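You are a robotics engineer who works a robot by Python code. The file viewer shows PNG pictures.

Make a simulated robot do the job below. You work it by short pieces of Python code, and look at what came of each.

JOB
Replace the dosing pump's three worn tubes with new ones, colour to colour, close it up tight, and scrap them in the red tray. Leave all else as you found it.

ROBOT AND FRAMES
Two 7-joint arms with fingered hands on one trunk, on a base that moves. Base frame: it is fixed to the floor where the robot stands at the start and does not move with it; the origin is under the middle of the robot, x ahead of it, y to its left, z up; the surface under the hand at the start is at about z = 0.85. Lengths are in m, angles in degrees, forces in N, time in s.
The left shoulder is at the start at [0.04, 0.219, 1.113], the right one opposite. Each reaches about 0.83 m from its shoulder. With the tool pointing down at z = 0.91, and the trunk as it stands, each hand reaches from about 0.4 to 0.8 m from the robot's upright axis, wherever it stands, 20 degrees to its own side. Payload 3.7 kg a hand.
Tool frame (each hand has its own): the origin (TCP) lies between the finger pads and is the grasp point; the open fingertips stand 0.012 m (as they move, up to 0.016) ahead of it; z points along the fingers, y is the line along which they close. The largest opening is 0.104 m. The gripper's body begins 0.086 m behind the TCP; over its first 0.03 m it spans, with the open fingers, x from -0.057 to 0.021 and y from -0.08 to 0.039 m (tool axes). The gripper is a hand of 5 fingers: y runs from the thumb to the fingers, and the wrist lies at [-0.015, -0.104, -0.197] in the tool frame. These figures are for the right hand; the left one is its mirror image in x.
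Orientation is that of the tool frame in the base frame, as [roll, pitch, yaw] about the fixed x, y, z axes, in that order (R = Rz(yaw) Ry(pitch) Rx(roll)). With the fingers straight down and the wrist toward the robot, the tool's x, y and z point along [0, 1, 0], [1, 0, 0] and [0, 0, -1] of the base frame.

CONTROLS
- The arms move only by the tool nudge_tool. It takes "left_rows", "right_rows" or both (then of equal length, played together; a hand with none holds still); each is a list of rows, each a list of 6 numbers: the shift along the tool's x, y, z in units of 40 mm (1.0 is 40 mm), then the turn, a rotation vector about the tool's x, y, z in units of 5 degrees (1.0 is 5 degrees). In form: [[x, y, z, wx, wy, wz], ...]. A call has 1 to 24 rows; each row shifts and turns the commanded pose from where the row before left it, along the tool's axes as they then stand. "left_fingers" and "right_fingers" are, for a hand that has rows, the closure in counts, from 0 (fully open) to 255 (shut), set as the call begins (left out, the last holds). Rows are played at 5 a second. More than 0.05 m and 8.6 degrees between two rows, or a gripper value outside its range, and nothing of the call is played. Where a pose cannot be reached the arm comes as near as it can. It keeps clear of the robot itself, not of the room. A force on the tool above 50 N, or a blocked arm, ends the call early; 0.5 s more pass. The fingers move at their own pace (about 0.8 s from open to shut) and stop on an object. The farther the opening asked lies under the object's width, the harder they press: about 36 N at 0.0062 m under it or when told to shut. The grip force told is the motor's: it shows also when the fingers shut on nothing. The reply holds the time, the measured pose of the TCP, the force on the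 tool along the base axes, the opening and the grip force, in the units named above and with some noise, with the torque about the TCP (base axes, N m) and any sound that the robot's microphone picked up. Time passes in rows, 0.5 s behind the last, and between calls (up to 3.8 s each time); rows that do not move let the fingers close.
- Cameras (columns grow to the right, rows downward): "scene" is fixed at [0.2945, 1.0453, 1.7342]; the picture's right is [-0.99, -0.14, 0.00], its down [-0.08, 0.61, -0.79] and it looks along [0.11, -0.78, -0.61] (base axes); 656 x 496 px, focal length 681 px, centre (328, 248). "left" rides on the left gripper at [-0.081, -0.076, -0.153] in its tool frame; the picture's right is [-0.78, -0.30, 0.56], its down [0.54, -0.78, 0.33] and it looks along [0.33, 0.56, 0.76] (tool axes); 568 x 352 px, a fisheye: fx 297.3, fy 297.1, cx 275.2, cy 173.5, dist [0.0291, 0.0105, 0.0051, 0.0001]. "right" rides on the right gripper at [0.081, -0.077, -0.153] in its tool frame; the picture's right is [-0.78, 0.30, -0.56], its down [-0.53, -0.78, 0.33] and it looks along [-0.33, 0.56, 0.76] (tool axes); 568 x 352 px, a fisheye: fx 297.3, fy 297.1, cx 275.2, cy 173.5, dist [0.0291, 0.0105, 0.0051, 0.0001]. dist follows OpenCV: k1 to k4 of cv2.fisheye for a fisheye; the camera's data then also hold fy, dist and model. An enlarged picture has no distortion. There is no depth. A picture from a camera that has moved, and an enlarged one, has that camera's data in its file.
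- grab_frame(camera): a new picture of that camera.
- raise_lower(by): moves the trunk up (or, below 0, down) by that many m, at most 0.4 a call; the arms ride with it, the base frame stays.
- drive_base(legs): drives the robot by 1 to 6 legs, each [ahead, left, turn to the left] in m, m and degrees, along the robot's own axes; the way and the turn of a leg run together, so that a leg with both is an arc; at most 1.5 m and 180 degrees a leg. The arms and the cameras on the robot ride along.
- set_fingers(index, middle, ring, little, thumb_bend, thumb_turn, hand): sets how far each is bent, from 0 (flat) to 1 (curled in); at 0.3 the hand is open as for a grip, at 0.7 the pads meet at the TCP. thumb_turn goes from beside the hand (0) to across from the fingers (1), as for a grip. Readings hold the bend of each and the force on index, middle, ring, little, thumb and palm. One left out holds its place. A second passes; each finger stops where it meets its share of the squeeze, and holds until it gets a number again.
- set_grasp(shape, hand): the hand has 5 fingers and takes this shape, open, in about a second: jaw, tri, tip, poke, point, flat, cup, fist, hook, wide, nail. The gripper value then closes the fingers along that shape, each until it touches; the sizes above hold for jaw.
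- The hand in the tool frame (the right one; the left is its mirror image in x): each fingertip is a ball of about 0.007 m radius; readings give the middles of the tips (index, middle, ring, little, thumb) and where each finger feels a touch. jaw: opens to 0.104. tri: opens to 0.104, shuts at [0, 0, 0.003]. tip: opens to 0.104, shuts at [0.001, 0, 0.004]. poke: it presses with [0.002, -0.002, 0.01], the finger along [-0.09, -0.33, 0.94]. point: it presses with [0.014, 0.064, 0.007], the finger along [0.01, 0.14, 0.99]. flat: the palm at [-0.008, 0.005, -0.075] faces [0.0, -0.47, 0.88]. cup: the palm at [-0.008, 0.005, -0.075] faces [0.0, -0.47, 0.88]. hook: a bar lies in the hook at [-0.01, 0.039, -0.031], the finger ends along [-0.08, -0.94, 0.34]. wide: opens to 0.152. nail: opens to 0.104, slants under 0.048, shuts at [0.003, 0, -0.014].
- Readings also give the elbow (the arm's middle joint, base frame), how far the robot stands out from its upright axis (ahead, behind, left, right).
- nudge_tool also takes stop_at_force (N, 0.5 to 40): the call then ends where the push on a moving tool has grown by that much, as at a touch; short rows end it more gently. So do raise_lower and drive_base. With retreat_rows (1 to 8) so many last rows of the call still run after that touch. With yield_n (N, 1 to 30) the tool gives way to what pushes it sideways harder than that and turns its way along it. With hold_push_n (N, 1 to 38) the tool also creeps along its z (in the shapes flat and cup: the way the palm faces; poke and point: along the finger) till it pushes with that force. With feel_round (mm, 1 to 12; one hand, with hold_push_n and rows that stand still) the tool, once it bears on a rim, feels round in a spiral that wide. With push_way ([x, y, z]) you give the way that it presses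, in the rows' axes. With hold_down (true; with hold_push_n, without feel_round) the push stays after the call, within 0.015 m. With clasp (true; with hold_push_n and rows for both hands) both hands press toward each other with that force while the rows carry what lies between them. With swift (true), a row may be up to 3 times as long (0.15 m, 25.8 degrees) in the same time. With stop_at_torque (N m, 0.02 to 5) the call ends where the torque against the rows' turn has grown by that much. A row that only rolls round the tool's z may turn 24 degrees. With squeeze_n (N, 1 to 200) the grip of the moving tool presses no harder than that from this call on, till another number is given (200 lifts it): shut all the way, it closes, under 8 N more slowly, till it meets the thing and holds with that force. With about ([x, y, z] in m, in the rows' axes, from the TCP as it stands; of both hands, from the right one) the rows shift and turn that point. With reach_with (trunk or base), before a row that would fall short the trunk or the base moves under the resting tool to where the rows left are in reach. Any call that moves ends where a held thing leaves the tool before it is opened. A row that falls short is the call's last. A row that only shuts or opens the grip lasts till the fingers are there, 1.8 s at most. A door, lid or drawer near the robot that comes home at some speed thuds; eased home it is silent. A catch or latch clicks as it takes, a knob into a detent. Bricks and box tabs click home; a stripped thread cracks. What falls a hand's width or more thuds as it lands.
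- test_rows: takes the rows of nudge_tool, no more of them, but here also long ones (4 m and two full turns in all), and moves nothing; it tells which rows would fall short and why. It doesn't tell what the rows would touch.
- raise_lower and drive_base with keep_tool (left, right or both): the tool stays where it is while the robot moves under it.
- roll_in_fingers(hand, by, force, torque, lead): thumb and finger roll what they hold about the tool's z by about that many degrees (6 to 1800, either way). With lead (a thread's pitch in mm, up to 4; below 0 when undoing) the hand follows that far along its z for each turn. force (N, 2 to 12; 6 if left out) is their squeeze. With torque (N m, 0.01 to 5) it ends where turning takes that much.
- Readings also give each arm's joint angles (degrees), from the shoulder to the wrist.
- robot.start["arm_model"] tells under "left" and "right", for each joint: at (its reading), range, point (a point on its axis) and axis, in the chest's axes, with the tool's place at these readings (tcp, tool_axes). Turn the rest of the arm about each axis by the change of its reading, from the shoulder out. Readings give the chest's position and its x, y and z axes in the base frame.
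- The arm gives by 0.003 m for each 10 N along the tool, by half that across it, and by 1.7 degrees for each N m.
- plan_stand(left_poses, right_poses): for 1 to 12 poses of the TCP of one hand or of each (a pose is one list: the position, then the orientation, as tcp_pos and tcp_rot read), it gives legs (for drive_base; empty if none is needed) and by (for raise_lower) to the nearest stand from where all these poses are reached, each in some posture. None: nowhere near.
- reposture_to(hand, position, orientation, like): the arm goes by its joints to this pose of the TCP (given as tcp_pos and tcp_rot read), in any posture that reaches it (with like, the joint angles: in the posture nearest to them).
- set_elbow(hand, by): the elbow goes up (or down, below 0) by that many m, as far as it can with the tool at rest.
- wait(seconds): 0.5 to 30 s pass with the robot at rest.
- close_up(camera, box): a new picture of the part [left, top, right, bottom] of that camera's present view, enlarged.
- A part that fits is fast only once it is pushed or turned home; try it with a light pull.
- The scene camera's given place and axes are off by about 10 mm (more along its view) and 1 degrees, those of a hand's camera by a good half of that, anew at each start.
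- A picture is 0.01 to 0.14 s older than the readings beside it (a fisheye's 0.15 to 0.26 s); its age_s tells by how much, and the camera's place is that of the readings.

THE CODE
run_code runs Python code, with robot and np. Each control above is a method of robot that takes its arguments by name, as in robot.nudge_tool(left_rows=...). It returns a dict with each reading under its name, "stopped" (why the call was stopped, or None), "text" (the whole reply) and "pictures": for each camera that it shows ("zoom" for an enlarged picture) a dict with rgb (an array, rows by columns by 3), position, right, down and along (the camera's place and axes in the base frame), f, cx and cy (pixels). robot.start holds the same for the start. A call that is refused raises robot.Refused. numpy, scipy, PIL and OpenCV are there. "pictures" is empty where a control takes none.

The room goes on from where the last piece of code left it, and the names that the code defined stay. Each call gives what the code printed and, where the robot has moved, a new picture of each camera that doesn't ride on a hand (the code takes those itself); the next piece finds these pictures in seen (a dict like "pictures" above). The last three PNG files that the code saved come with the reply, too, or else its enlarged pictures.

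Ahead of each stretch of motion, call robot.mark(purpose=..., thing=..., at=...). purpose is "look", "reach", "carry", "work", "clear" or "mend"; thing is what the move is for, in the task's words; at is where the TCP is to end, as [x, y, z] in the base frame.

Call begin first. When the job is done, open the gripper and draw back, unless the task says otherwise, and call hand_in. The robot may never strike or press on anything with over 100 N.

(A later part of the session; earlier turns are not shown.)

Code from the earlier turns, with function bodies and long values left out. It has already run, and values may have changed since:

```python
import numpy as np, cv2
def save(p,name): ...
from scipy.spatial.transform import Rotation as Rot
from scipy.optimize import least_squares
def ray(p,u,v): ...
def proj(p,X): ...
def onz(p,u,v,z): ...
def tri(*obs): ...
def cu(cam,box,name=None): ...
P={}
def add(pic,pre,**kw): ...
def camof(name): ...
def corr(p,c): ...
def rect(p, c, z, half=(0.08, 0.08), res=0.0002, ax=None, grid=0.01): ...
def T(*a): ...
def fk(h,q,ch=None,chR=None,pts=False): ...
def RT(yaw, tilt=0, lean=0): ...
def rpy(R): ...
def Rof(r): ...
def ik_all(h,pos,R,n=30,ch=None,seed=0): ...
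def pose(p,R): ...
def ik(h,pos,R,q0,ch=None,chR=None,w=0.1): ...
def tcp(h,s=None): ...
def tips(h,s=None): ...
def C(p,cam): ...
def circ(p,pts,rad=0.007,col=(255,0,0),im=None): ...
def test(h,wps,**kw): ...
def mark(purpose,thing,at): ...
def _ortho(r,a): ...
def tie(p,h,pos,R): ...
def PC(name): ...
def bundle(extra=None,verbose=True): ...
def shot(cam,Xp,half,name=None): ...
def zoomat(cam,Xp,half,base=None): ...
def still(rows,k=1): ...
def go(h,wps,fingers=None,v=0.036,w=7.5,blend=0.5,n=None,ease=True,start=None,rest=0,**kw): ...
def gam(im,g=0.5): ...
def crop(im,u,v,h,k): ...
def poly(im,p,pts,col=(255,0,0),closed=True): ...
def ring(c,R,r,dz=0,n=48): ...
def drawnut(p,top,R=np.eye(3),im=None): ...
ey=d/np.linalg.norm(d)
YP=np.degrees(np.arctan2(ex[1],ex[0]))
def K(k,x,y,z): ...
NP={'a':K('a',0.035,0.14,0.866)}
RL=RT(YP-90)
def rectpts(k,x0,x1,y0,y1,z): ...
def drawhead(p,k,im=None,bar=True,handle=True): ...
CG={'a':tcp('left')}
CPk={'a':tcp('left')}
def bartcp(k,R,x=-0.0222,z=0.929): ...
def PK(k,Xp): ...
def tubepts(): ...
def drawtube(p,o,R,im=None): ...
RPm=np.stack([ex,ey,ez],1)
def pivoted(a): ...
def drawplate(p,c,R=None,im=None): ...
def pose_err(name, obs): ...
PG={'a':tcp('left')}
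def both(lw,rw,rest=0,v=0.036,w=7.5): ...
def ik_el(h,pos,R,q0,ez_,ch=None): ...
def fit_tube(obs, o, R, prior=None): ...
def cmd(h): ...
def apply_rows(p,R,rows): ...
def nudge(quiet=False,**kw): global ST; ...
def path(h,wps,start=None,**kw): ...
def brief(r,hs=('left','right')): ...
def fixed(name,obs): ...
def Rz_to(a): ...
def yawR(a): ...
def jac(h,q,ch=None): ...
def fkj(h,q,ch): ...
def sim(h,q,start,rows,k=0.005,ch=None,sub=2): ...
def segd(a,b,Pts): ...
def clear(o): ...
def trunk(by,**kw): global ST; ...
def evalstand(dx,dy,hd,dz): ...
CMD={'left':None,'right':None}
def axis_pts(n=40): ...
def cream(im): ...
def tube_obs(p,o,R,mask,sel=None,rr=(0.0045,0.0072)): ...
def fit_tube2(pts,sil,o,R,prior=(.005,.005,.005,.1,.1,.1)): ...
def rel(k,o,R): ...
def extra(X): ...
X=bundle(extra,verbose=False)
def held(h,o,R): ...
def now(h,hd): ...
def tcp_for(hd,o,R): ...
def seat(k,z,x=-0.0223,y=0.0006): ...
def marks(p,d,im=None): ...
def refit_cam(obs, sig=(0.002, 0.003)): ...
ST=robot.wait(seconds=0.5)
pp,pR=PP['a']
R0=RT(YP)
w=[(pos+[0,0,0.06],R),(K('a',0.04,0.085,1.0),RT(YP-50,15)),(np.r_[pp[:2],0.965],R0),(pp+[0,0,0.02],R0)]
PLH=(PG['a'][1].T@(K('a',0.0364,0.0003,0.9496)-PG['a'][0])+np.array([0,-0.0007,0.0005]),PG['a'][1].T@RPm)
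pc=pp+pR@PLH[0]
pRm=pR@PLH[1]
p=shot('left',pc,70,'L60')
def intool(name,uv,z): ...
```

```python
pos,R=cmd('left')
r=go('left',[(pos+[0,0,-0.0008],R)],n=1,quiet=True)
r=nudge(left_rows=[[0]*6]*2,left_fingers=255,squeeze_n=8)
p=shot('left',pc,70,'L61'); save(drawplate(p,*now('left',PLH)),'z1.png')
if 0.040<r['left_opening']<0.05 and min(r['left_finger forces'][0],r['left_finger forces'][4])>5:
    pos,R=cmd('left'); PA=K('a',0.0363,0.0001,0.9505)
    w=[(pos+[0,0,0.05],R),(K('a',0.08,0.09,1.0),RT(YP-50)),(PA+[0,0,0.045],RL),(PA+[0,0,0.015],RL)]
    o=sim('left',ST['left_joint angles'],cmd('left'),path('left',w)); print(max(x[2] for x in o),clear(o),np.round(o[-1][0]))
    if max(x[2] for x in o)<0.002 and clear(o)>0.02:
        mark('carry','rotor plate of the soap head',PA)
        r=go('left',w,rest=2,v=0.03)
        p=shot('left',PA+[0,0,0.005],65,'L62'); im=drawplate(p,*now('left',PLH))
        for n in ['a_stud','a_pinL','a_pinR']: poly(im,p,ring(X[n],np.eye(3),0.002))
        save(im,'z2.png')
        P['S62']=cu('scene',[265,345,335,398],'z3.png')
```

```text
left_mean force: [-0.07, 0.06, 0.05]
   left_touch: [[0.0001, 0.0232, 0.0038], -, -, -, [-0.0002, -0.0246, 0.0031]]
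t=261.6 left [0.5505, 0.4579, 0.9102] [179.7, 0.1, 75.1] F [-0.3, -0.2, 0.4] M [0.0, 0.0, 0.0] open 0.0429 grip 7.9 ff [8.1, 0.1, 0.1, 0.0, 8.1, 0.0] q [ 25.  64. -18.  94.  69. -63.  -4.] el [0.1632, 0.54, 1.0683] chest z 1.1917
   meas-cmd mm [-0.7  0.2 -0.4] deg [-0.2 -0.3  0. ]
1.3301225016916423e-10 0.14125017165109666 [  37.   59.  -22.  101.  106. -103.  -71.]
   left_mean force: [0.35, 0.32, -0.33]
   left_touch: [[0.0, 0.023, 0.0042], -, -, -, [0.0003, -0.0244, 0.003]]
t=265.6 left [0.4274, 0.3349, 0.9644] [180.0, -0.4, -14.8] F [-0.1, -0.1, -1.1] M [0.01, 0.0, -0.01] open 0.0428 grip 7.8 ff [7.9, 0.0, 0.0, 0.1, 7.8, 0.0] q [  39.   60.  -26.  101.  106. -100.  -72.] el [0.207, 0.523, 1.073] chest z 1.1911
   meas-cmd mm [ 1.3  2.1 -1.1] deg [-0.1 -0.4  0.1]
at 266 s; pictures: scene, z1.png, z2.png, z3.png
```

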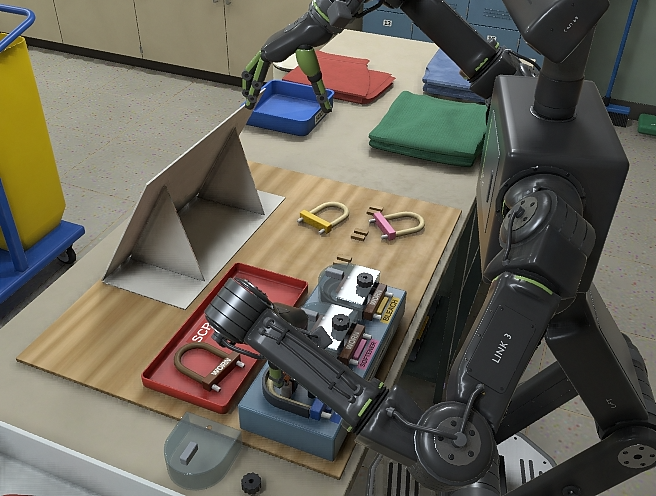

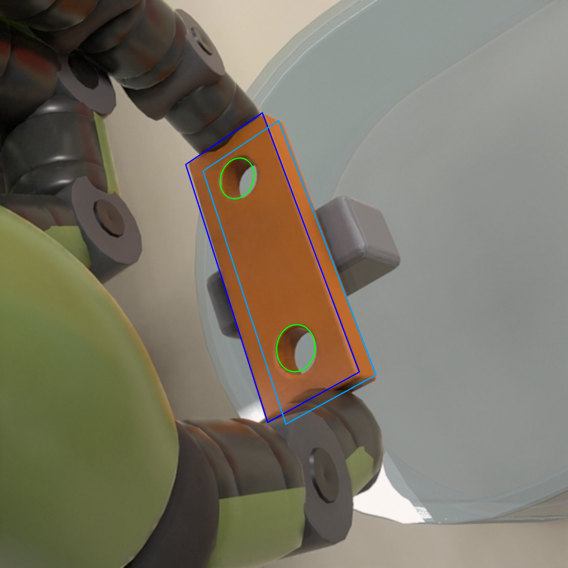

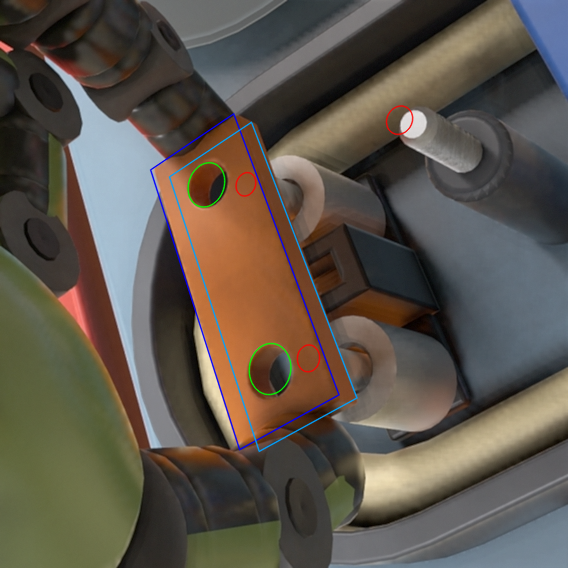

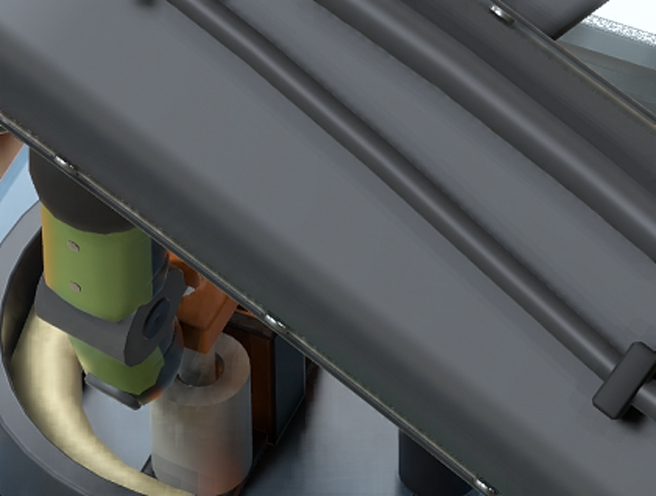

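```python
p=shot('left',K('a',0.0,-0.02,0.94),120,'L63')
D={k:X[k] for k in X if k[:3] in('a_w','a_l','b_l','b_b') or k[:4] in('a_kk','box_') or k in('a_stud','b_knob','b_pinL','b_pinR')}
save(marks(p,D,im=gam(p['rgb'],0.8)),'z1.png')
pc_,pR_=now('left',PLH)
save(drawplate(PC('S62'),pc_,pR_),'z2.png')
```

```text
a_lNR (392, 173); a_lNL (521, 346); b_knob (107, 49); b_pinR (72, 114); b_pinL (89, 162); b_bFR (160, 25); b_bNR (185, 5); b_bFL (228, 145); b_bNL (258, 121); b_lNL (330, 92); a_stud (226, 298); a_wRi (259, 214); a_wRo (254, 206); a_wRib (282, 233); a_lFR (355, 197); a_kkFR (343, 235); a_kkNR (361, 221); a_wLi (372, 420); a_wLo (380, 435); a_wLob (399, 439); a_lFL (476, 368); a_kkNL (434, 329); a_kkFL (408, 343);
at 266 s; pictures: z1.png, z2.png
```

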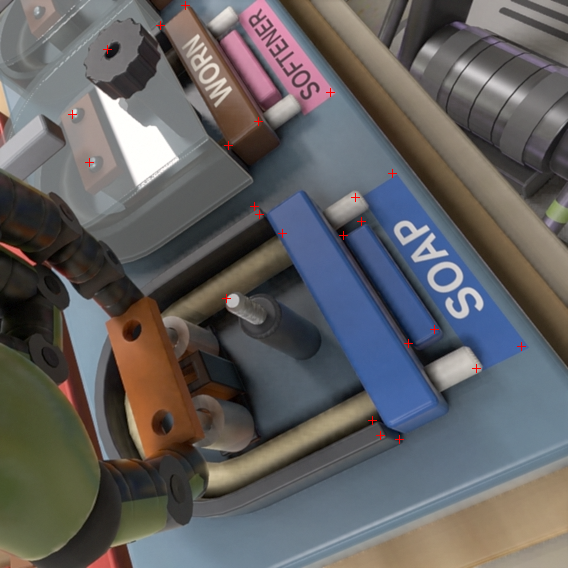

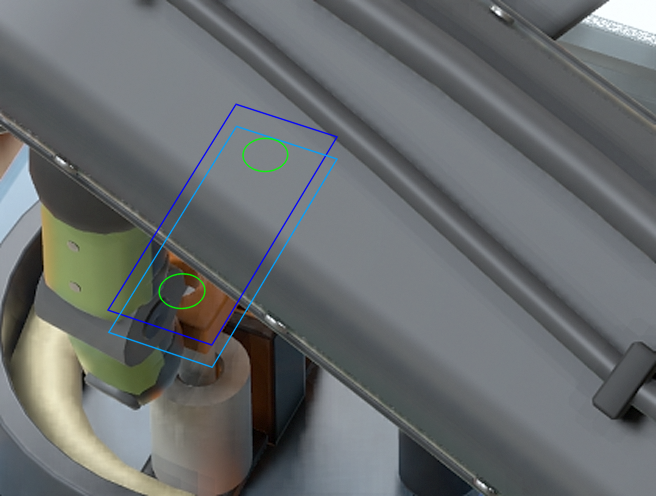

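```python
def true_offset(h,stat,heldobs,sig=(0.003,0.003)):
    # stat: (hand picture, world point,u,v); heldobs: (other camera's picture dict, world point by reading,u,v). Gives shift, turn about the TCP
    p0,R0_=tcp(h)
    def f(x):
        Rr=Rot.from_rotvec(x[3:]).as_matrix(); res=[]
        for n,Xp,u,v in stat:
            oo,d=ray(C(P[n],h),u,v); oo=p0+x[:3]+Rr@(oo-p0); d=Rr@d; e=Xp-oo; res+=list((e-d*(e@d))/0.0004)
        for p,Xp,u,v in heldobs:
            oo,d=ray(p,u,v); e=p0+x[:3]+Rr@(Xp-p0)-oo; res+=list((e-d*(e@d))/0.0005)
        return np.r_[res,x[:3]/sig[0],x[3:]/sig[1]]
    s=least_squares(f,np.zeros(6),x_scale=0.001,loss='soft_l1'); print('true-read (pump axes, mm)',np.round(RPm.T@s.x[:3]*1000,1),'deg',np.round(np.degrees(RPm.T@s.x[3:]),2),'rms',round(float(np.sqrt(np.mean(s.fun[:-6]**2))),2)); return s.x
stat=[('L63',X[k],u,v) for k,(u,v) in dict(a_stud=(233,300),b_knob=(113,50),b_pinR=(76,115),b_pinL=(94,163),a_lNR=(395,174),a_lNL=(526,347),b_lNL=(334,92),b_bFL=(232,146),a_wLo=(385,436)).items()]+[('L62',X['a_stud'],414,125)]
x=true_offset('left',stat,[])
x=true_offset('left',stat,[(PC('S62'),pc_+pR_@[-.009,.024,0],207,331),(PC('S62'),pc_+pR_@[-.009,.024,-.0052],208,353)])
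print('plate',rel('a',pc_+x[:3],pR_))
```

```text
true-read (pump axes, mm) [ 1.  -0.5  1.8] deg [0.13 0.01 0.04] rms 0.43
true-read (pump axes, mm) [ 0.9 -0.5  1.9] deg [0.19 0.   0.04] rms 0.39
plate (array([ 38.1,   2.2, 965.3]), array([-0.1, -0.5,  0.1]))
at 266 s; pictures: none, as the robot has not moved
```

```python
tgt=K('a',0.0364,0.0005,0.9597); d=tgt-(pc_+x[:3]); err=tcp('left')[0]-cmd('left')[0]
pos,R=cmd('left')
r=go('left',[(pos+d+err*[0.3,0.3,0],R)],n=2,rest=2)
p=shot('left',K('a',0.0,-0.02,0.94),120,'L64'); save(marks(p,D,im=gam(p['rgb'],0.8)),'z1.png')
p=shot('left',PA+[0,0,0.003],65,'L65'); im=drawplate(p,*now('left',PLH))
for n in ['a_stud','a_pinL','a_pinR']: poly(im,p,ring(X[n],np.eye(3),0.002))
save(im,'z2.png'); print(proj(p,X['a_stud']))
P['S65']=cu('scene',[265,345,335,398]); pc_,pR_=now('left',PLH); save(drawplate(PC('S65'),pc_,pR_),'z3.png'); print(rel('a',pc_,pR_),proj(PC('S65'),[pc_+pR_@[-.009,.024,0],pc_+pR_@[-.009,.024,-.0052]]))
```

```text
left_mean force: [0.24, 0.28, -0.47]
   left_touch: [[-0.0001, 0.0229, 0.0045], -, -, -, [-0.0007, -0.0247, 0.0025]]
t=266.5 left [0.4261, 0.334, 0.9602] [180.0, -0.4, -14.8] F [0.1, -0.1, -0.1] M [0.03, -0.03, 0.01] open 0.0428 grip 8.0 ff [7.9, 0.0, 0.0, 0.0, 7.9, 0.0] q [ 38.  60. -26. 101. 106. -99. -72.] el [0.2003, 0.5271, 1.0713] chest z 1.191
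   meas-cmd mm [1.7 1.8 0.3] deg [-0.1 -0.4  0.1]
a_lNR (405, 174); a_lNL (537, 352); b_knob (113, 47); b_pinR (79, 114); b_pinL (96, 163); b_bFR (169, 23); b_bNR (194, 2); b_bFL (237, 145); b_bNL (268, 121); b_lNL (342, 91); a_stud (232, 303); a_wRi (269, 216); a_wRo (263, 208); a_wRib (292, 235); a_lFR (367, 199); a_kkFR (354, 237); a_kkNR (373, 223); a_wLi (383, 429); a_wLo (392, 445); a_wLob (412, 448); a_lFL (491, 375); a_kkNL (448, 334); a_kkFL (420, 349); 
[[404.424  123.1913]]
(array([ 36.1,   1.4, 959.2]), array([-0.1, -0.5,  0.1])) [[221.0798 359.1483]
 [221.47   381.2934]]
at 267 s; pictures: scene, z1.png, z2.png, z3.png
```

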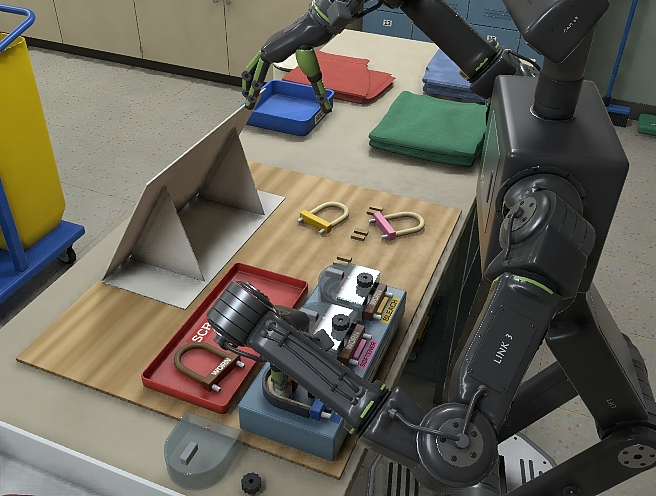

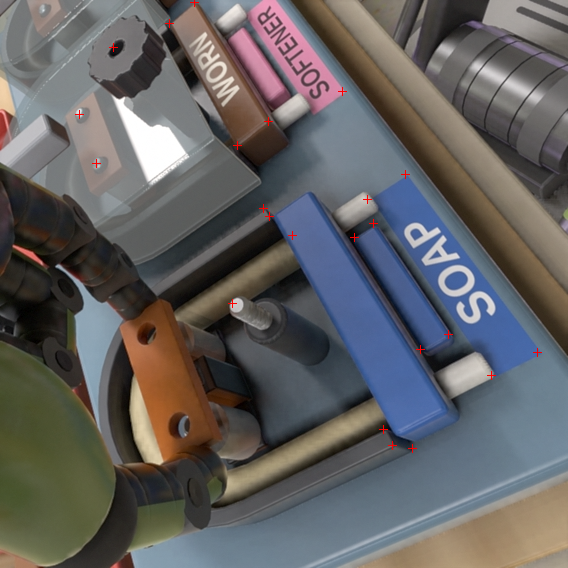

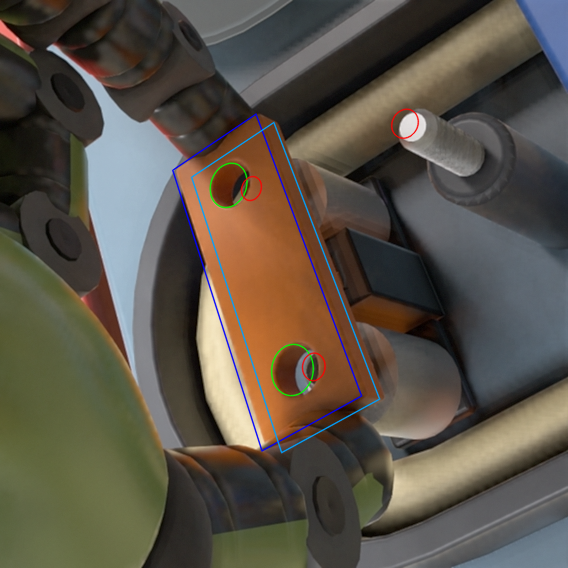

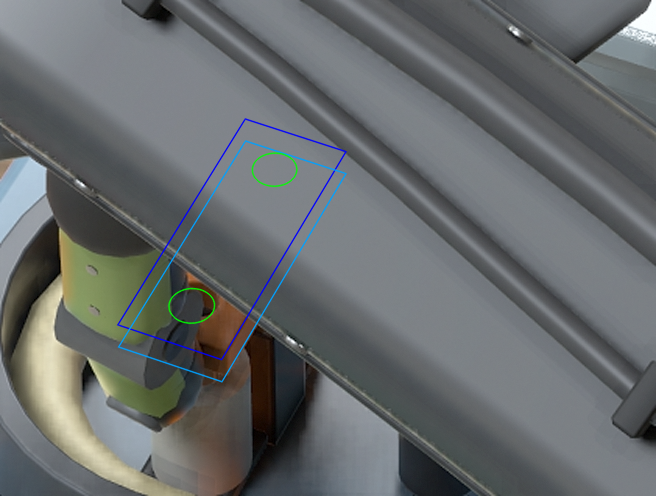

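```python
pos,R=cmd('left'); z0=tcp('left')[0][2]
r=go('left',[(pos-ey*0.0004+[0,0,-0.014],R)],v=0.0025,ease=False,stop_at_force=2.5)
dz=z0-tcp('left')[0][2]; print('sank',dz)
if dz>0.009:
    mark('clear','rotor plate of the soap head',tcp('left')[0]+[0,0,0.03])
    r=nudge(left_rows=[[0]*6]*2,left_fingers=112)
p=shot('left',PA+[0,0,0.0],65,'L66'); im=drawplate(p,K('a',0.0364,0.0003,0.9496)); save(im,'z2.png')
P['S66']=cu('scene',[265,345,335,398]); save(drawplate(PC('S66'),K('a',0.0364,0.0003,0.9496)),'z3.png')
```

```text
STOPPED: stopped in row 6 (left hand): the force on the tool changed by as much as was asked; the commanded pose now lies on the row's line, as far along as the tool got
   left_touch: [[-0.0002, 0.0234, 0.0041], -, -, -, [-0.0006, -0.0244, 0.0028]]
t=268.4 left [0.4256, 0.334, 0.949] [179.9, -0.4, -14.8] F [0.2, -0.8, 0.3] M [0.0, 0.02, 0.0] open 0.0431 grip 8.1 ff [7.8, 0.0, 0.0, 0.0, 7.9, 0.0] q [ 36.  60. -26. 101. 105. -98. -73.] el [0.1982, 0.5251, 1.0691] chest z 1.191
sank 0.011200000000000099
   left_mean force: [-0.05, 0.07, 0.59]
   left_touch: [[-0.0026, 0.0393, 0.0123], -, -, -, -]
t=269.9 left [0.4252, 0.3327, 0.9489] [180.0, -0.4, -14.8] F [0.6, 1.2, -0.1] M [-0.03, -0.03, 0.02] open 0.0579 grip 0.1 ff [0.6, 0.1, 0.1, 0.0, 0.1, 0.0] q [ 36.  60. -26. 101. 105. -98. -73.] el [0.1982, 0.5251, 1.0691] chest z 1.191
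   meas-cmd mm [-0.4 -1.3 -0.1] deg [ 0.1 -0.   0. ]
at 270 s; pictures: scene, z2.png, z3.png
```

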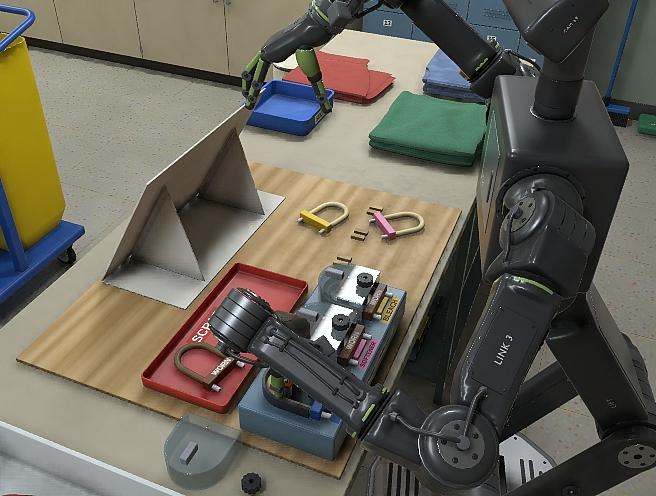

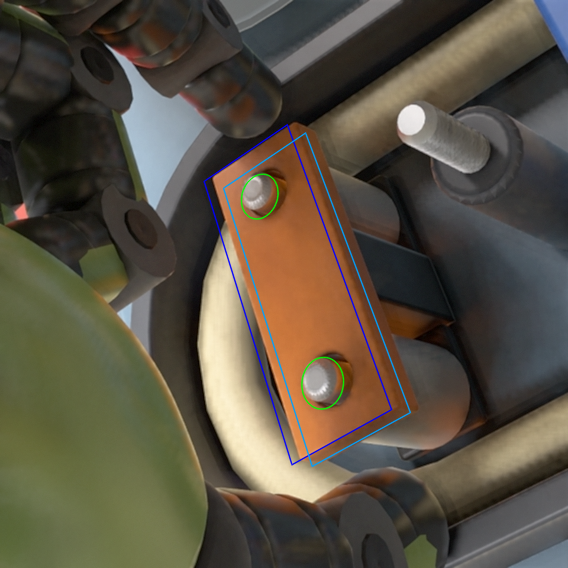

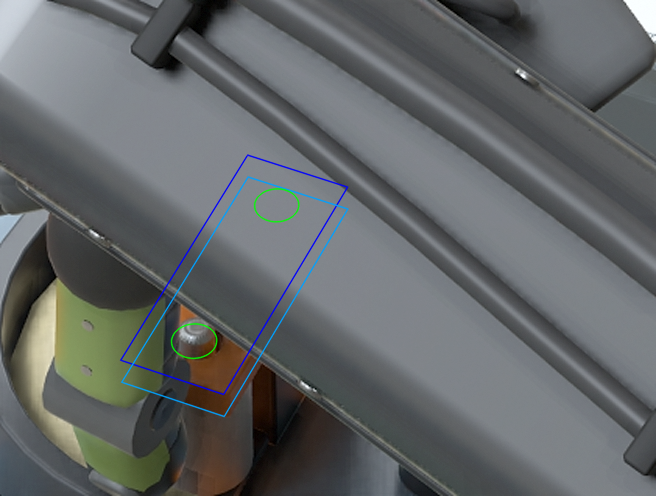

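```python
pos,R=cmd('left'); cp,cR=CPk['a']; cR=RT(YP)
mark('reach','cover of the soap head',cp)
w=[(pos+[0,0,0.04],R),(K('a',0.08,0.09,0.995),RT(YP-50)),(np.r_[cp[:2],0.96],cR),(cp+[0,0,0.03],cR)]
r=go('left',w)
ST=robot.set_grasp(shape='tri',hand='left')
r=go('left',[(cp+[0,0,-0.0003],cR)],fingers=185,v=0.01,rest=2)
p=shot('left',cp,70,'L67')
CH_=(CG['a'][1].T@(K('a',0,0,0.959)-CG['a'][0]),CG['a'][1].T@RPm)
def drawcover(p,o,R,im=None):
    im=gam(p['rgb'],0.8) if im is None else im
    poly(im,p,o+np.array([[.041,-.0052,.0138],[.072,-.0052,.0138],[.072,.0052,.0138],[.041,.0052,.0138]])@R.T)
    poly(im,p,ring(o,R,0.004),(0,255,0))
    t=np.linspace(-np.pi/2,np.pi/2,30); q=np.vstack([[[-.013,-.0475,0]],np.stack([.0364+.0475*np.cos(t),.0475*np.sin(t),0*t],1),[[-.013,.0475,0]]])
    poly(im,p,o+q@R.T,(255,255,0)); poly(im,p,o+(q-[0,0,0.04])@R.T,(255,128,0),False); return im
save(circ(p,tips('left'),im=drawcover(p,*now('left',CH_))),'z1.png')
P['S67']=cu('scene',[245,340,365,430],'z2.png')
```

```text
t=273.6 left [0.5536, 0.4557, 0.935] [-179.8, 0.2, 75.3] F [-0.2, 0.2, -1.2] M [-0.02, -0.01, 0.0] open 0.0589 grip 0.2 ff [0.1, 0.0, 0.0, 0.0, 0.0, 0.0] q [ 31.  66. -23.  94.  72. -64.  -2.] el [0.1691, 0.5428, 1.0854] chest z 1.1911
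   meas-cmd mm [ 1.2 -1.8  0.4] deg [-0.1  0.2  0.2]
   left_mean force: [0.22, -0.27, -0.23]
t=276.3 left [0.5514, 0.4537, 0.9018] [-179.7, 0.2, 75.2] F [-1.1, -0.3, 0.0] M [0.01, -0.03, -0.02] open 0.0297 grip 0.0 ff [0.1, 0.0, 0.0, 0.0, 0.0, 0.0] q [ 27.  66. -24.  93.  70. -60.  -2.] el [0.1659, 0.5393, 1.0772] chest z 1.191
   meas-cmd mm [-1.  -3.8 -2.5] deg [-0.1  0.3  0.1]
at 276 s; pictures: scene, z1.png, z2.png
```

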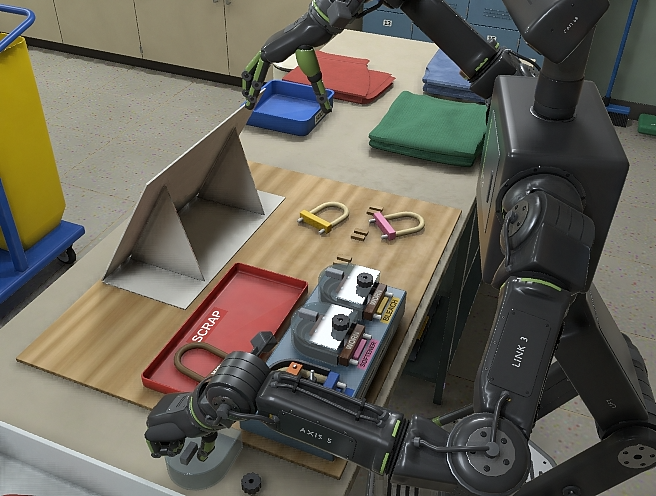

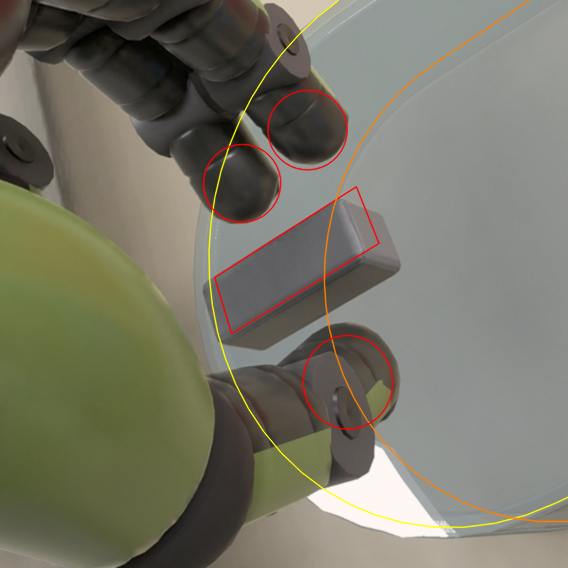

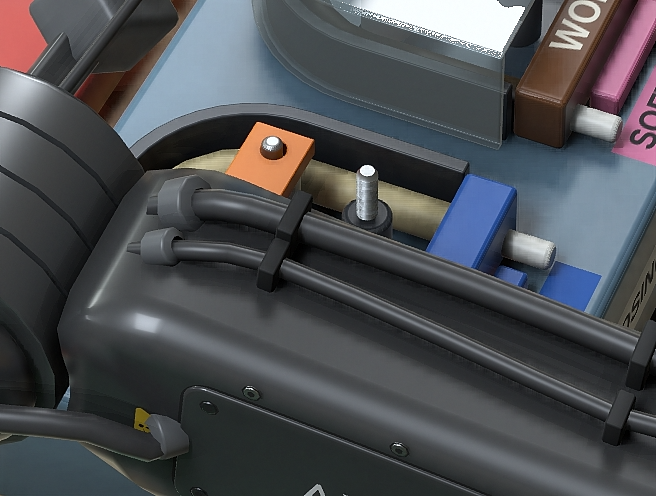

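```python
def sync(h,f=0.5):
    p,R=cmd(h); CMD[h]=(p+f*(tcp(h)[0]-p),R)
sync('left',0.8)
r=go('left',[(cp+[0,-0.0005,-0.0005],cR)],n=1,quiet=True)
r=nudge(left_rows=[[0]*6]*2,left_fingers=255,squeeze_n=14)
p=shot('left',cp+[0,-0.02,-0.02],120,'L68'); save(drawcover(p,*now('left',CH_)),'z1.png')
if 0.006<r['left_opening']<0.012 and min(np.array(r['left_finger forces'])[[0,1,4]])>3:
    pos,R=cmd('left'); HA=CG['a'][0]
    w=[(pos+[0,0,0.08],R),(K('a',0.10,0.11,1.038),RT(YP-45)),(HA+[0,0,0.07],RL),(HA+[0,0,0.045],RL)]
    o=sim('left',ST['left_joint angles'],cmd('left'),path('left',w)); print(max(x[2] for x in o),clear(o),np.round(o[-1][0]))
    if max(x[2] for x in o)<0.002 and clear(o)>0.02:
        mark('carry','cover of the soap head',HA)
        r=go('left',w[:3],rest=2,v=0.03)
        p=shot('left',K('a',0.0,-0.01,0.98),125,'L69'); save(marks(p,D,im=drawcover(p,*now('left',CH_))),'z2.png')
        P['S69']=cu('scene',[230,300,370,430]); save(drawcover(PC('S69'),*now('left',CH_)),'z3.png')
```

```text
left_mean force: [-0.1, 0.1, 0.17]
   left_touch: [[-0.0093, 0.0043, 0.0039], [0.0081, 0.0034, 0.0044], -, -, [-0.0006, -0.0078, 0.0029]]
t=278.8 left [0.5528, 0.4592, 0.9049] [-179.8, 0.3, 75.2] F [-0.7, 0.3, -0.4] M [0.02, 0.02, 0.0] open 0.0073 grip 13.1 ff [6.5, 6.7, 0.0, 0.0, 13.3, 0.0] q [ 28.  66. -24.  93.  71. -60.  -3.] el [0.1669, 0.5396, 1.0787] chest z 1.191
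   meas-cmd mm [0.4 2.2 0.8] deg [-0.2  0.3  0.1]
1.5978945755999232e-10 0.13959496924393583 [  49.   56.  -26.   97.  108. -108.  -66.]
   left_mean force: [0.15, 0.14, -0.51]
   left_touch: [[-0.0093, 0.0054, 0.004], [0.0089, 0.0035, 0.0044], -, -, [0.0, -0.0084, 0.0031]]
t=282.9 left [0.4454, 0.3284, 1.0428] [-179.9, 0.1, -15.0] F [-0.6, 0.2, -1.5] M [-0.02, -0.04, 0.03] open 0.0072 grip 13.6 ff [6.5, 6.6, 0.0, 0.1, 13.0, 0.1] q [  58.   60.  -37.   96.  113. -104.  -65.] el [0.2385, 0.5216, 1.1168] chest z 1.1915
   meas-cmd mm [0.4 1.6 1.7] deg [ 0.1  0.1 -0.1]
a_lNR (338, 199); a_lNL (437, 322); b_knob (132, 108); b_pinR (91, 148); b_pinL (110, 185); b_bFR (153, 82); b_bNR (172, 68); b_bFL (216, 176); b_bNL (239, 160); b_lNR (224, 62); b_lNL (287, 138); box_NL (497, 375); box_FL (168, 513); a_stud (243, 291); a_wRi (246, 227); a_wRo (241, 221); a_wRib (256, 239); a_lFR (310, 215); a_kkFR (306, 243); a_kkNR (319, 234); a_wLi (339, 371); a_wLo (346, 381); a_wLob (353, 384); a_lFL (405, 336); a_kkNL (377, 310); a_kkFL (358, 319);
at 283 s; pictures: scene, z1.png, z2.png, z3.png
```

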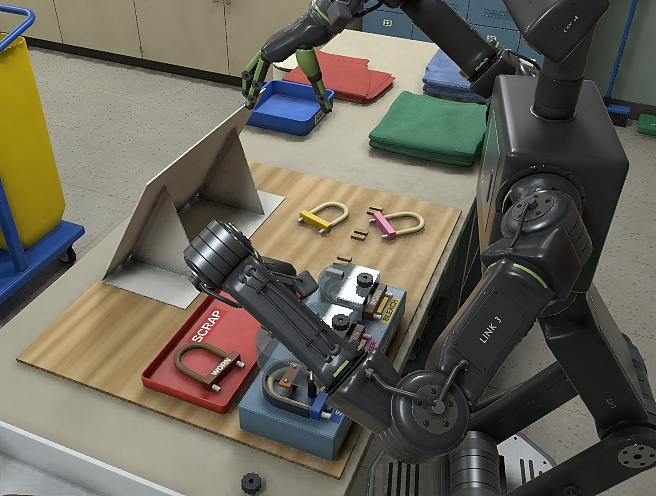

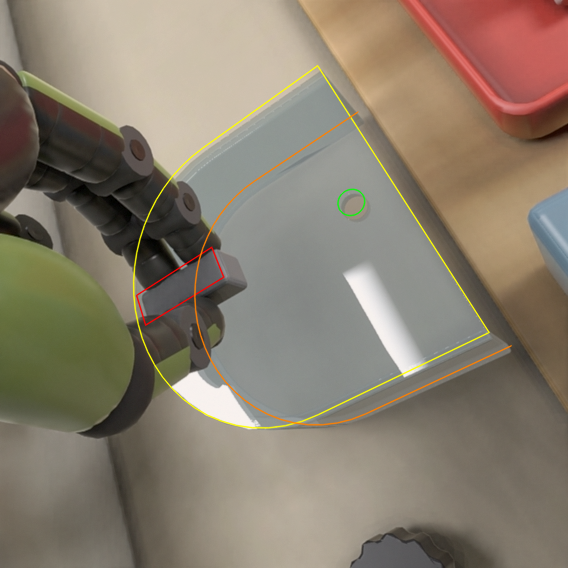

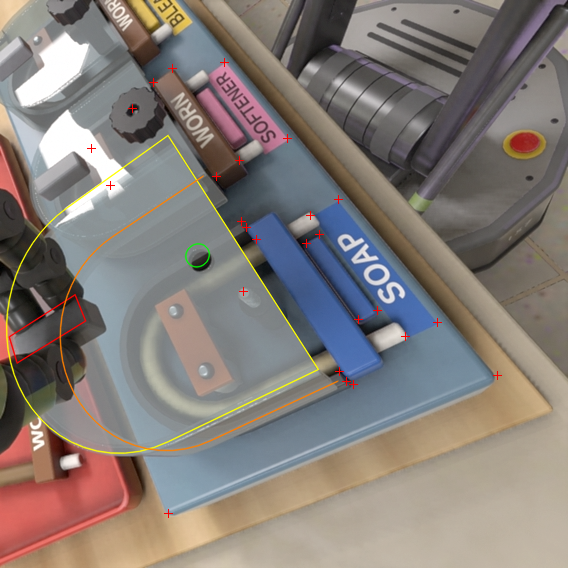

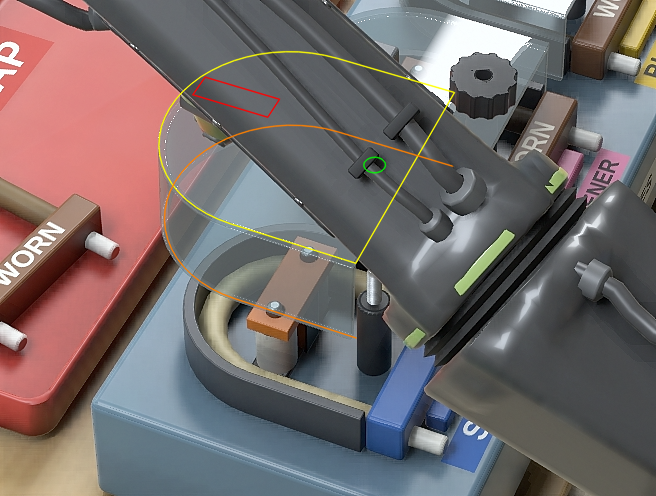

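```python
print(intool('L69',(199,260),0.012),intool('L14',(345,211),0.012),CH_[0])
CH2=(CH_[0]+[0,-0.0015,0.0006],CH_[1])
sync('left',0.5)
tp,tRr=tcp_for(CH2,K('a',0,0.0005,0.9835),RPm)
r=go('left',[(tp,RL)],v=0.015,rest=2)
p=shot('left',K('a',0.0,-0.01,0.96),125,'L70'); save(marks(p,D,im=drawcover(p,*now('left',CH2))),'z1.png')
p=shot('left',K('a',0.0,0.0,0.977),48,'L71'); im=drawcover(p,*now('left',CH2)); poly(im,p,ring(X['a_stud'],np.eye(3),0.002)); save(im,'z2.png'); print(proj(p,[now('left',CH2)[0],X['a_stud']]))
P['S70']=cu('scene',[245,335,365,426]); save(drawcover(PC('S70'),*now('left',CH2)),'z3.png'); print(rel('a',*now('left',CH2)))
```

```text
[-55.9  -2.4  12. ] [-56.1  -1.9  12. ] [-0.0562 -0.0004  0.012 ]
   left_mean force: [0.2, 0.19, -0.33]
   left_touch: [[-0.0092, 0.0042, 0.004], [0.009, 0.0044, 0.0047], -, -, [0.0001, -0.0075, 0.0031]]
t=284.5 left [0.4453, 0.3261, 0.9966] [180.0, 0.2, -14.9] F [-0.4, 1.0, 0.1] M [-0.02, 0.02, -0.02] open 0.0069 grip 13.8 ff [7.3, 6.7, 0.0, 0.0, 13.7, 0.0] q [  52.   60.  -37.   97.  110. -100.  -70.] el [0.2258, 0.5255, 1.1022] chest z 1.1914
   meas-cmd mm [0.6 0.3 0.4] deg [0.1 0.2 0. ]
a_lNR (360, 185); a_lNL (480, 328); b_knob (118, 79); b_pinR (77, 131); b_pinL (95, 173); b_bFR (149, 57); b_bNR (171, 40); b_bFL (218, 160); b_bNL (244, 140); b_lNR (232, 33); b_lNL (302, 116); box_NL (556, 393); box_FL (157, 560); a_stud (241, 289); a_wRi (250, 218); a_wRo (245, 211); a_wRib (264, 233); a_lFR (328, 204); a_kkFR (322, 236); a_kkNR (338, 225); a_wLi (359, 388); a_wLo (367, 401); a_wLob (377, 405); a_lFL (441, 346); a_kkNL (406, 314); a_kkFL (383, 325); 
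[[249.9902 274.5762]
 [286.5991 299.1045]]
(array([  0.4,   0.5, 984.2]), array([-0.3,  0.3,  0.3]))
at 285 s; pictures: scene, z1.png, z2.png, z3.png
```

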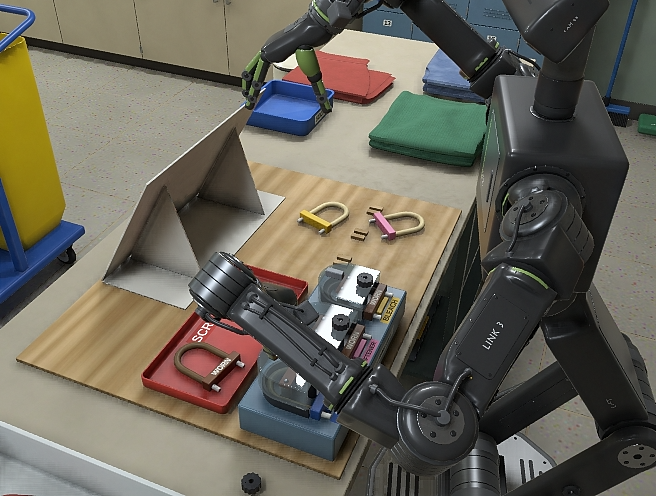

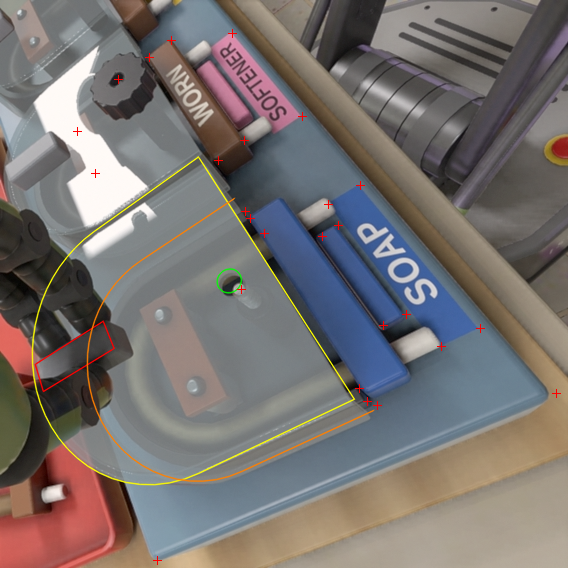

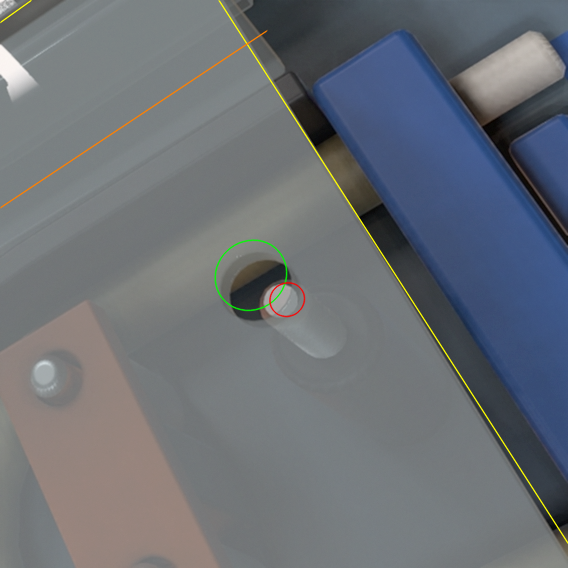

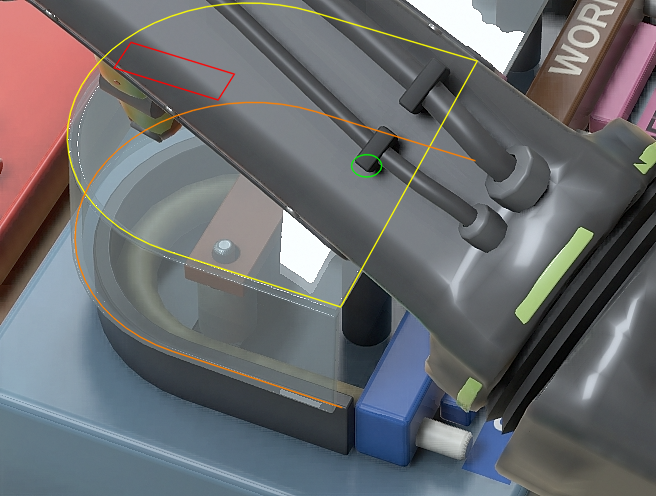

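```python
pos,R=cmd('left'); z0=tcp('left')[0][2]
r=go('left',[(pos+ey*0.0003+[0,0,-0.029],R)],v=0.004,ease=False,stop_at_force=3)
dz=z0-tcp('left')[0][2]; print('sank',dz)
if dz>0.0205:
    mark('clear','cover of the soap head',tcp('left')[0]+[0,0,0.03])
    r=nudge(left_rows=[[0]*6]*2,left_fingers=180)
p=shot('left',K('a',0.01,0.0,0.959),100,'L72'); save(drawcover(p,K('a',0,0.0005,0.959),RPm),'z1.png')
P['S72']=cu('scene',[245,340,365,430]); save(drawcover(PC('S72'),K('a',0,0.0005,0.959),RPm),'z3.png')
```

```text
STOPPED: stopped in row 8 (left hand): the force on the tool changed by as much as was asked; the commanded pose now lies on the row's line, as far along as the tool got
   left_touch: [[-0.0094, 0.0039, 0.004], [0.0091, 0.0043, 0.0038], -, -, [0.0005, -0.0072, 0.0029]]
t=286.8 left [0.4451, 0.3267, 0.9713] [180.0, 0.2, -14.9] F [0.0, 0.3, -0.1] M [0.02, -0.02, -0.03] open 0.007 grip 13.9 ff [8.1, 6.4, 0.0, 0.0, 14.4, 0.0] q [ 49.  60. -38.  97. 109. -97. -72.] el [0.2218, 0.5254, 1.0952] chest z 1.1914
sank 0.02529999999999999
   left_mean force: [-0.15, -0.01, -0.22]
t=288.4 left [0.4451, 0.3267, 0.9715] [180.0, 0.2, -14.9] F [-0.3, -0.3, -0.1] M [0.01, -0.02, 0.0] open 0.0317 grip 0.0 ff [0.0, 0.0, 0.0, 0.1, 0.0, 0.1] q [ 49.  60. -38.  97. 109. -97. -72.] el [0.2218, 0.5254, 1.0952] chest z 1.1914
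   meas-cmd mm [0.  0.  0.2] deg [0. 0. 0.]
at 288 s; pictures: scene, z1.png, z3.png
```

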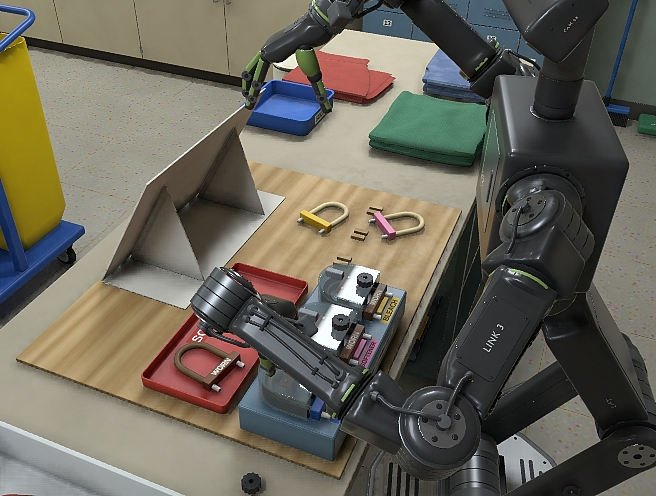

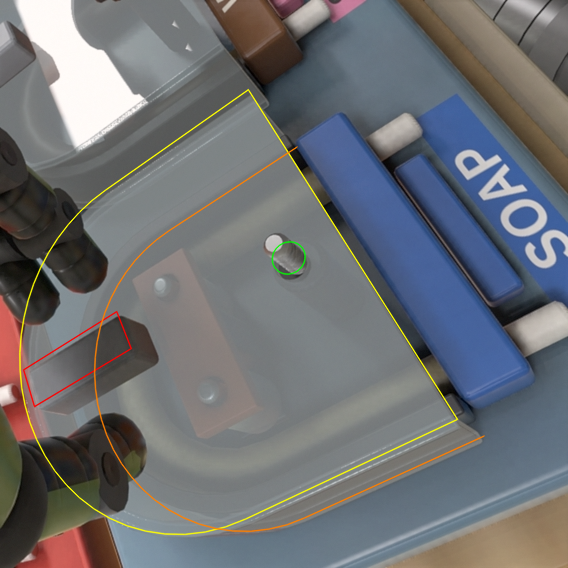

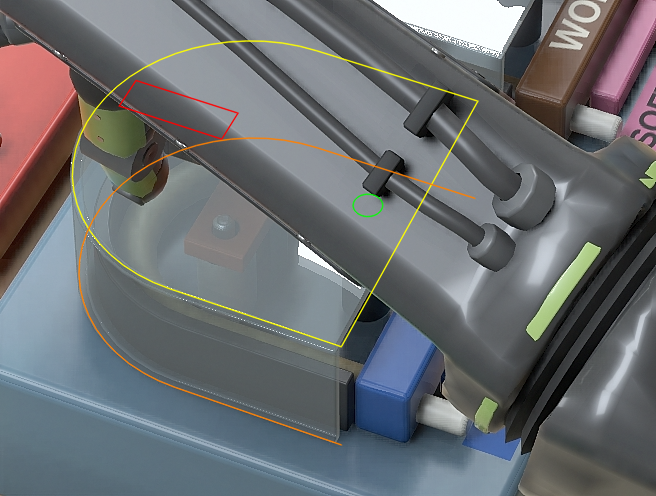

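```python
pos,R=cmd('left'); np_,nR=NP['a']; nR=RT(YP)
w=[(pos+[0,0,0.035],R),(K('a',0.045,0.10,1.0),RT(YP-45)),(np.r_[np_[:2],0.95],nR),(np_+[0,0,0.04],nR)]
o=sim('left',ST['left_joint angles'],cmd('left'),path('left',w+[(np_,nR)])); print(max(x[2] for x in o),clear(o),np.round(o[-1][0]),o[-1][1][3])
if max(x[2] for x in o)<0.002 and clear(o)>0.02:
    mark('reach','thumb nut of the soap head',np_)
    r=go('left',w)
    ST=robot.set_grasp(shape='tip',hand='left'); sync('left',0.5)
    r=go('left',[(np_+[0,0,0.0005],nR)],fingers=145,v=0.012,rest=2)
    NTOP=np_+NP['a'][1]@[0,-0.0009,-0.003]
    p=shot('left',np_+[0,0,-0.005],70,'L73'); save(circ(p,tips('left'),im=drawnut(p,NTOP)),'z1.png')
    print(intool('L10',(255,270),-0.003))
```

```text
1.2800631920055322e-09 0.10278864961734112 [ 19.  91. -45. 107.  80. -28.   6.] [0.1024 0.5715 1.1912]
t=292.4 left [0.4614, 0.4692, 0.9056] [179.8, 0.0, 75.1] F [-0.2, 0.3, 0.4] M [0.02, -0.01, -0.03] open 0.0316 grip 0.0 ff [0.0, 0.0, 0.0, 0.0, 0.0, 0.1] q [ 21.  94. -41. 109.  84. -33.   5.] el [0.0928, 0.5721, 1.2069] chest z 1.1912
   meas-cmd mm [ 0.  -0.3 -0.1] deg [-0.1 -0.2  0. ]
   left_mean force: [-0.25, 0.38, 0.17]
t=295.1 left [0.4615, 0.4698, 0.8672] [179.8, 0.0, 75.1] F [-0.2, 1.1, -0.2] M [-0.01, -0.01, 0.05] open 0.045 grip 0.0 ff [0.1, 0.1, 0.1, 0.0, 0.0, 0.0] q [ 18.  90. -43. 107.  79. -30.   6.] el [0.1045, 0.571, 1.1865] chest z 1.1912
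   meas-cmd mm [0.1 0.3 1. ] deg [-0.1 -0.2  0. ]
[ 0.2 -0.5 -3. ]
at 295 s; pictures: scene, z1.png
```

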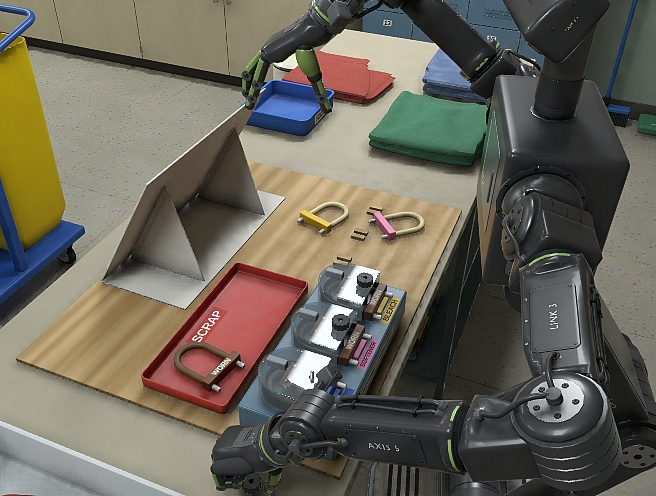

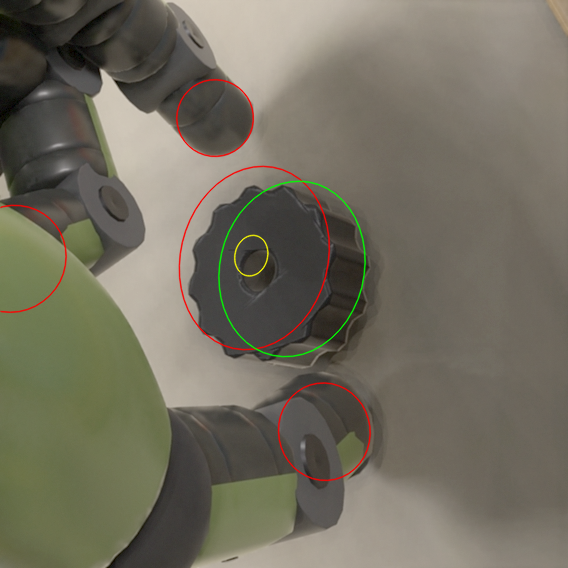

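```python
c=intool('L73',(258,269),-0.001)/1000; print(c)
pos,R=cmd('left')
r=go('left',[(pos+R@[c[0],c[1]+0.0006,0.0017],R)],n=1,quiet=True)
r=nudge(left_rows=[[0]*6]*2,left_fingers=255,squeeze_n=7)
pos,R=tcp('left'); p=shot('left',pos+[0,0,-0.005],70,'L74'); save(drawnut(p,pos+R@[0,-0.0009,-0.003]),'z1.png')
for hd in [-105,-45,10,60]:
    for tgt in [K('a',0,0,1.0)]:
        pos,R=cmd('left'); w=[(pos+[0,0,0.07],R),(K('a',0.03,0.11,1.0),RT(YP+(hd-YP)*0.4)),(tgt+[0,0,0.012],RT(hd)),(tgt,RT(hd))]
        o=sim('left',ST['left_joint angles'],cmd('left'),path('left',w)); print(hd,round(max(x[2] for x in o),4),round(clear(o),3),np.round(o[-1][0]),o[-1][1][3])
```

```text
[-0.0005 -0.0035 -0.001 ]
   left_mean force: [-0.09, 0.06, 0.19]
   left_touch: [[0.0001, 0.0134, 0.0041], -, -, -, [0.0002, -0.0146, 0.0032]]
t=297.2 left [0.4582, 0.4694, 0.8662] [179.8, 0.0, 75.1] F [0.5, 0.4, 0.3] M [0.03, 0.01, -0.03] open 0.0248 grip 7.2 ff [6.5, 0.0, 0.0, 0.0, 6.5, 0.0] q [ 18.  91. -43. 107.  79. -29.   6.] el [0.1042, 0.5704, 1.1886] chest z 1.1912
   meas-cmd mm [-0.3 -0.4  1.7] deg [-0.1 -0.2  0. ]
-105 0.0 0.115 [ 41.  72. -30. 109. 117. -95. -70.] [0.1701 0.5537 1.123 ]
-45 0.0 0.114 [ 30. 102. -34. 130. 106. -44. -17.] [0.0728 0.5677 1.2488]
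10 0.0155 0.114 [ 32.  85. -28. 143.  57. -81.  66.] [0.1211 0.5703 1.1697]
60 0.0 0.115 [  96.   65.  -94.  141.   65. -114.  130.] [0.2375 0.5341 1.2063]
at 297 s; pictures: scene, z1.png
```

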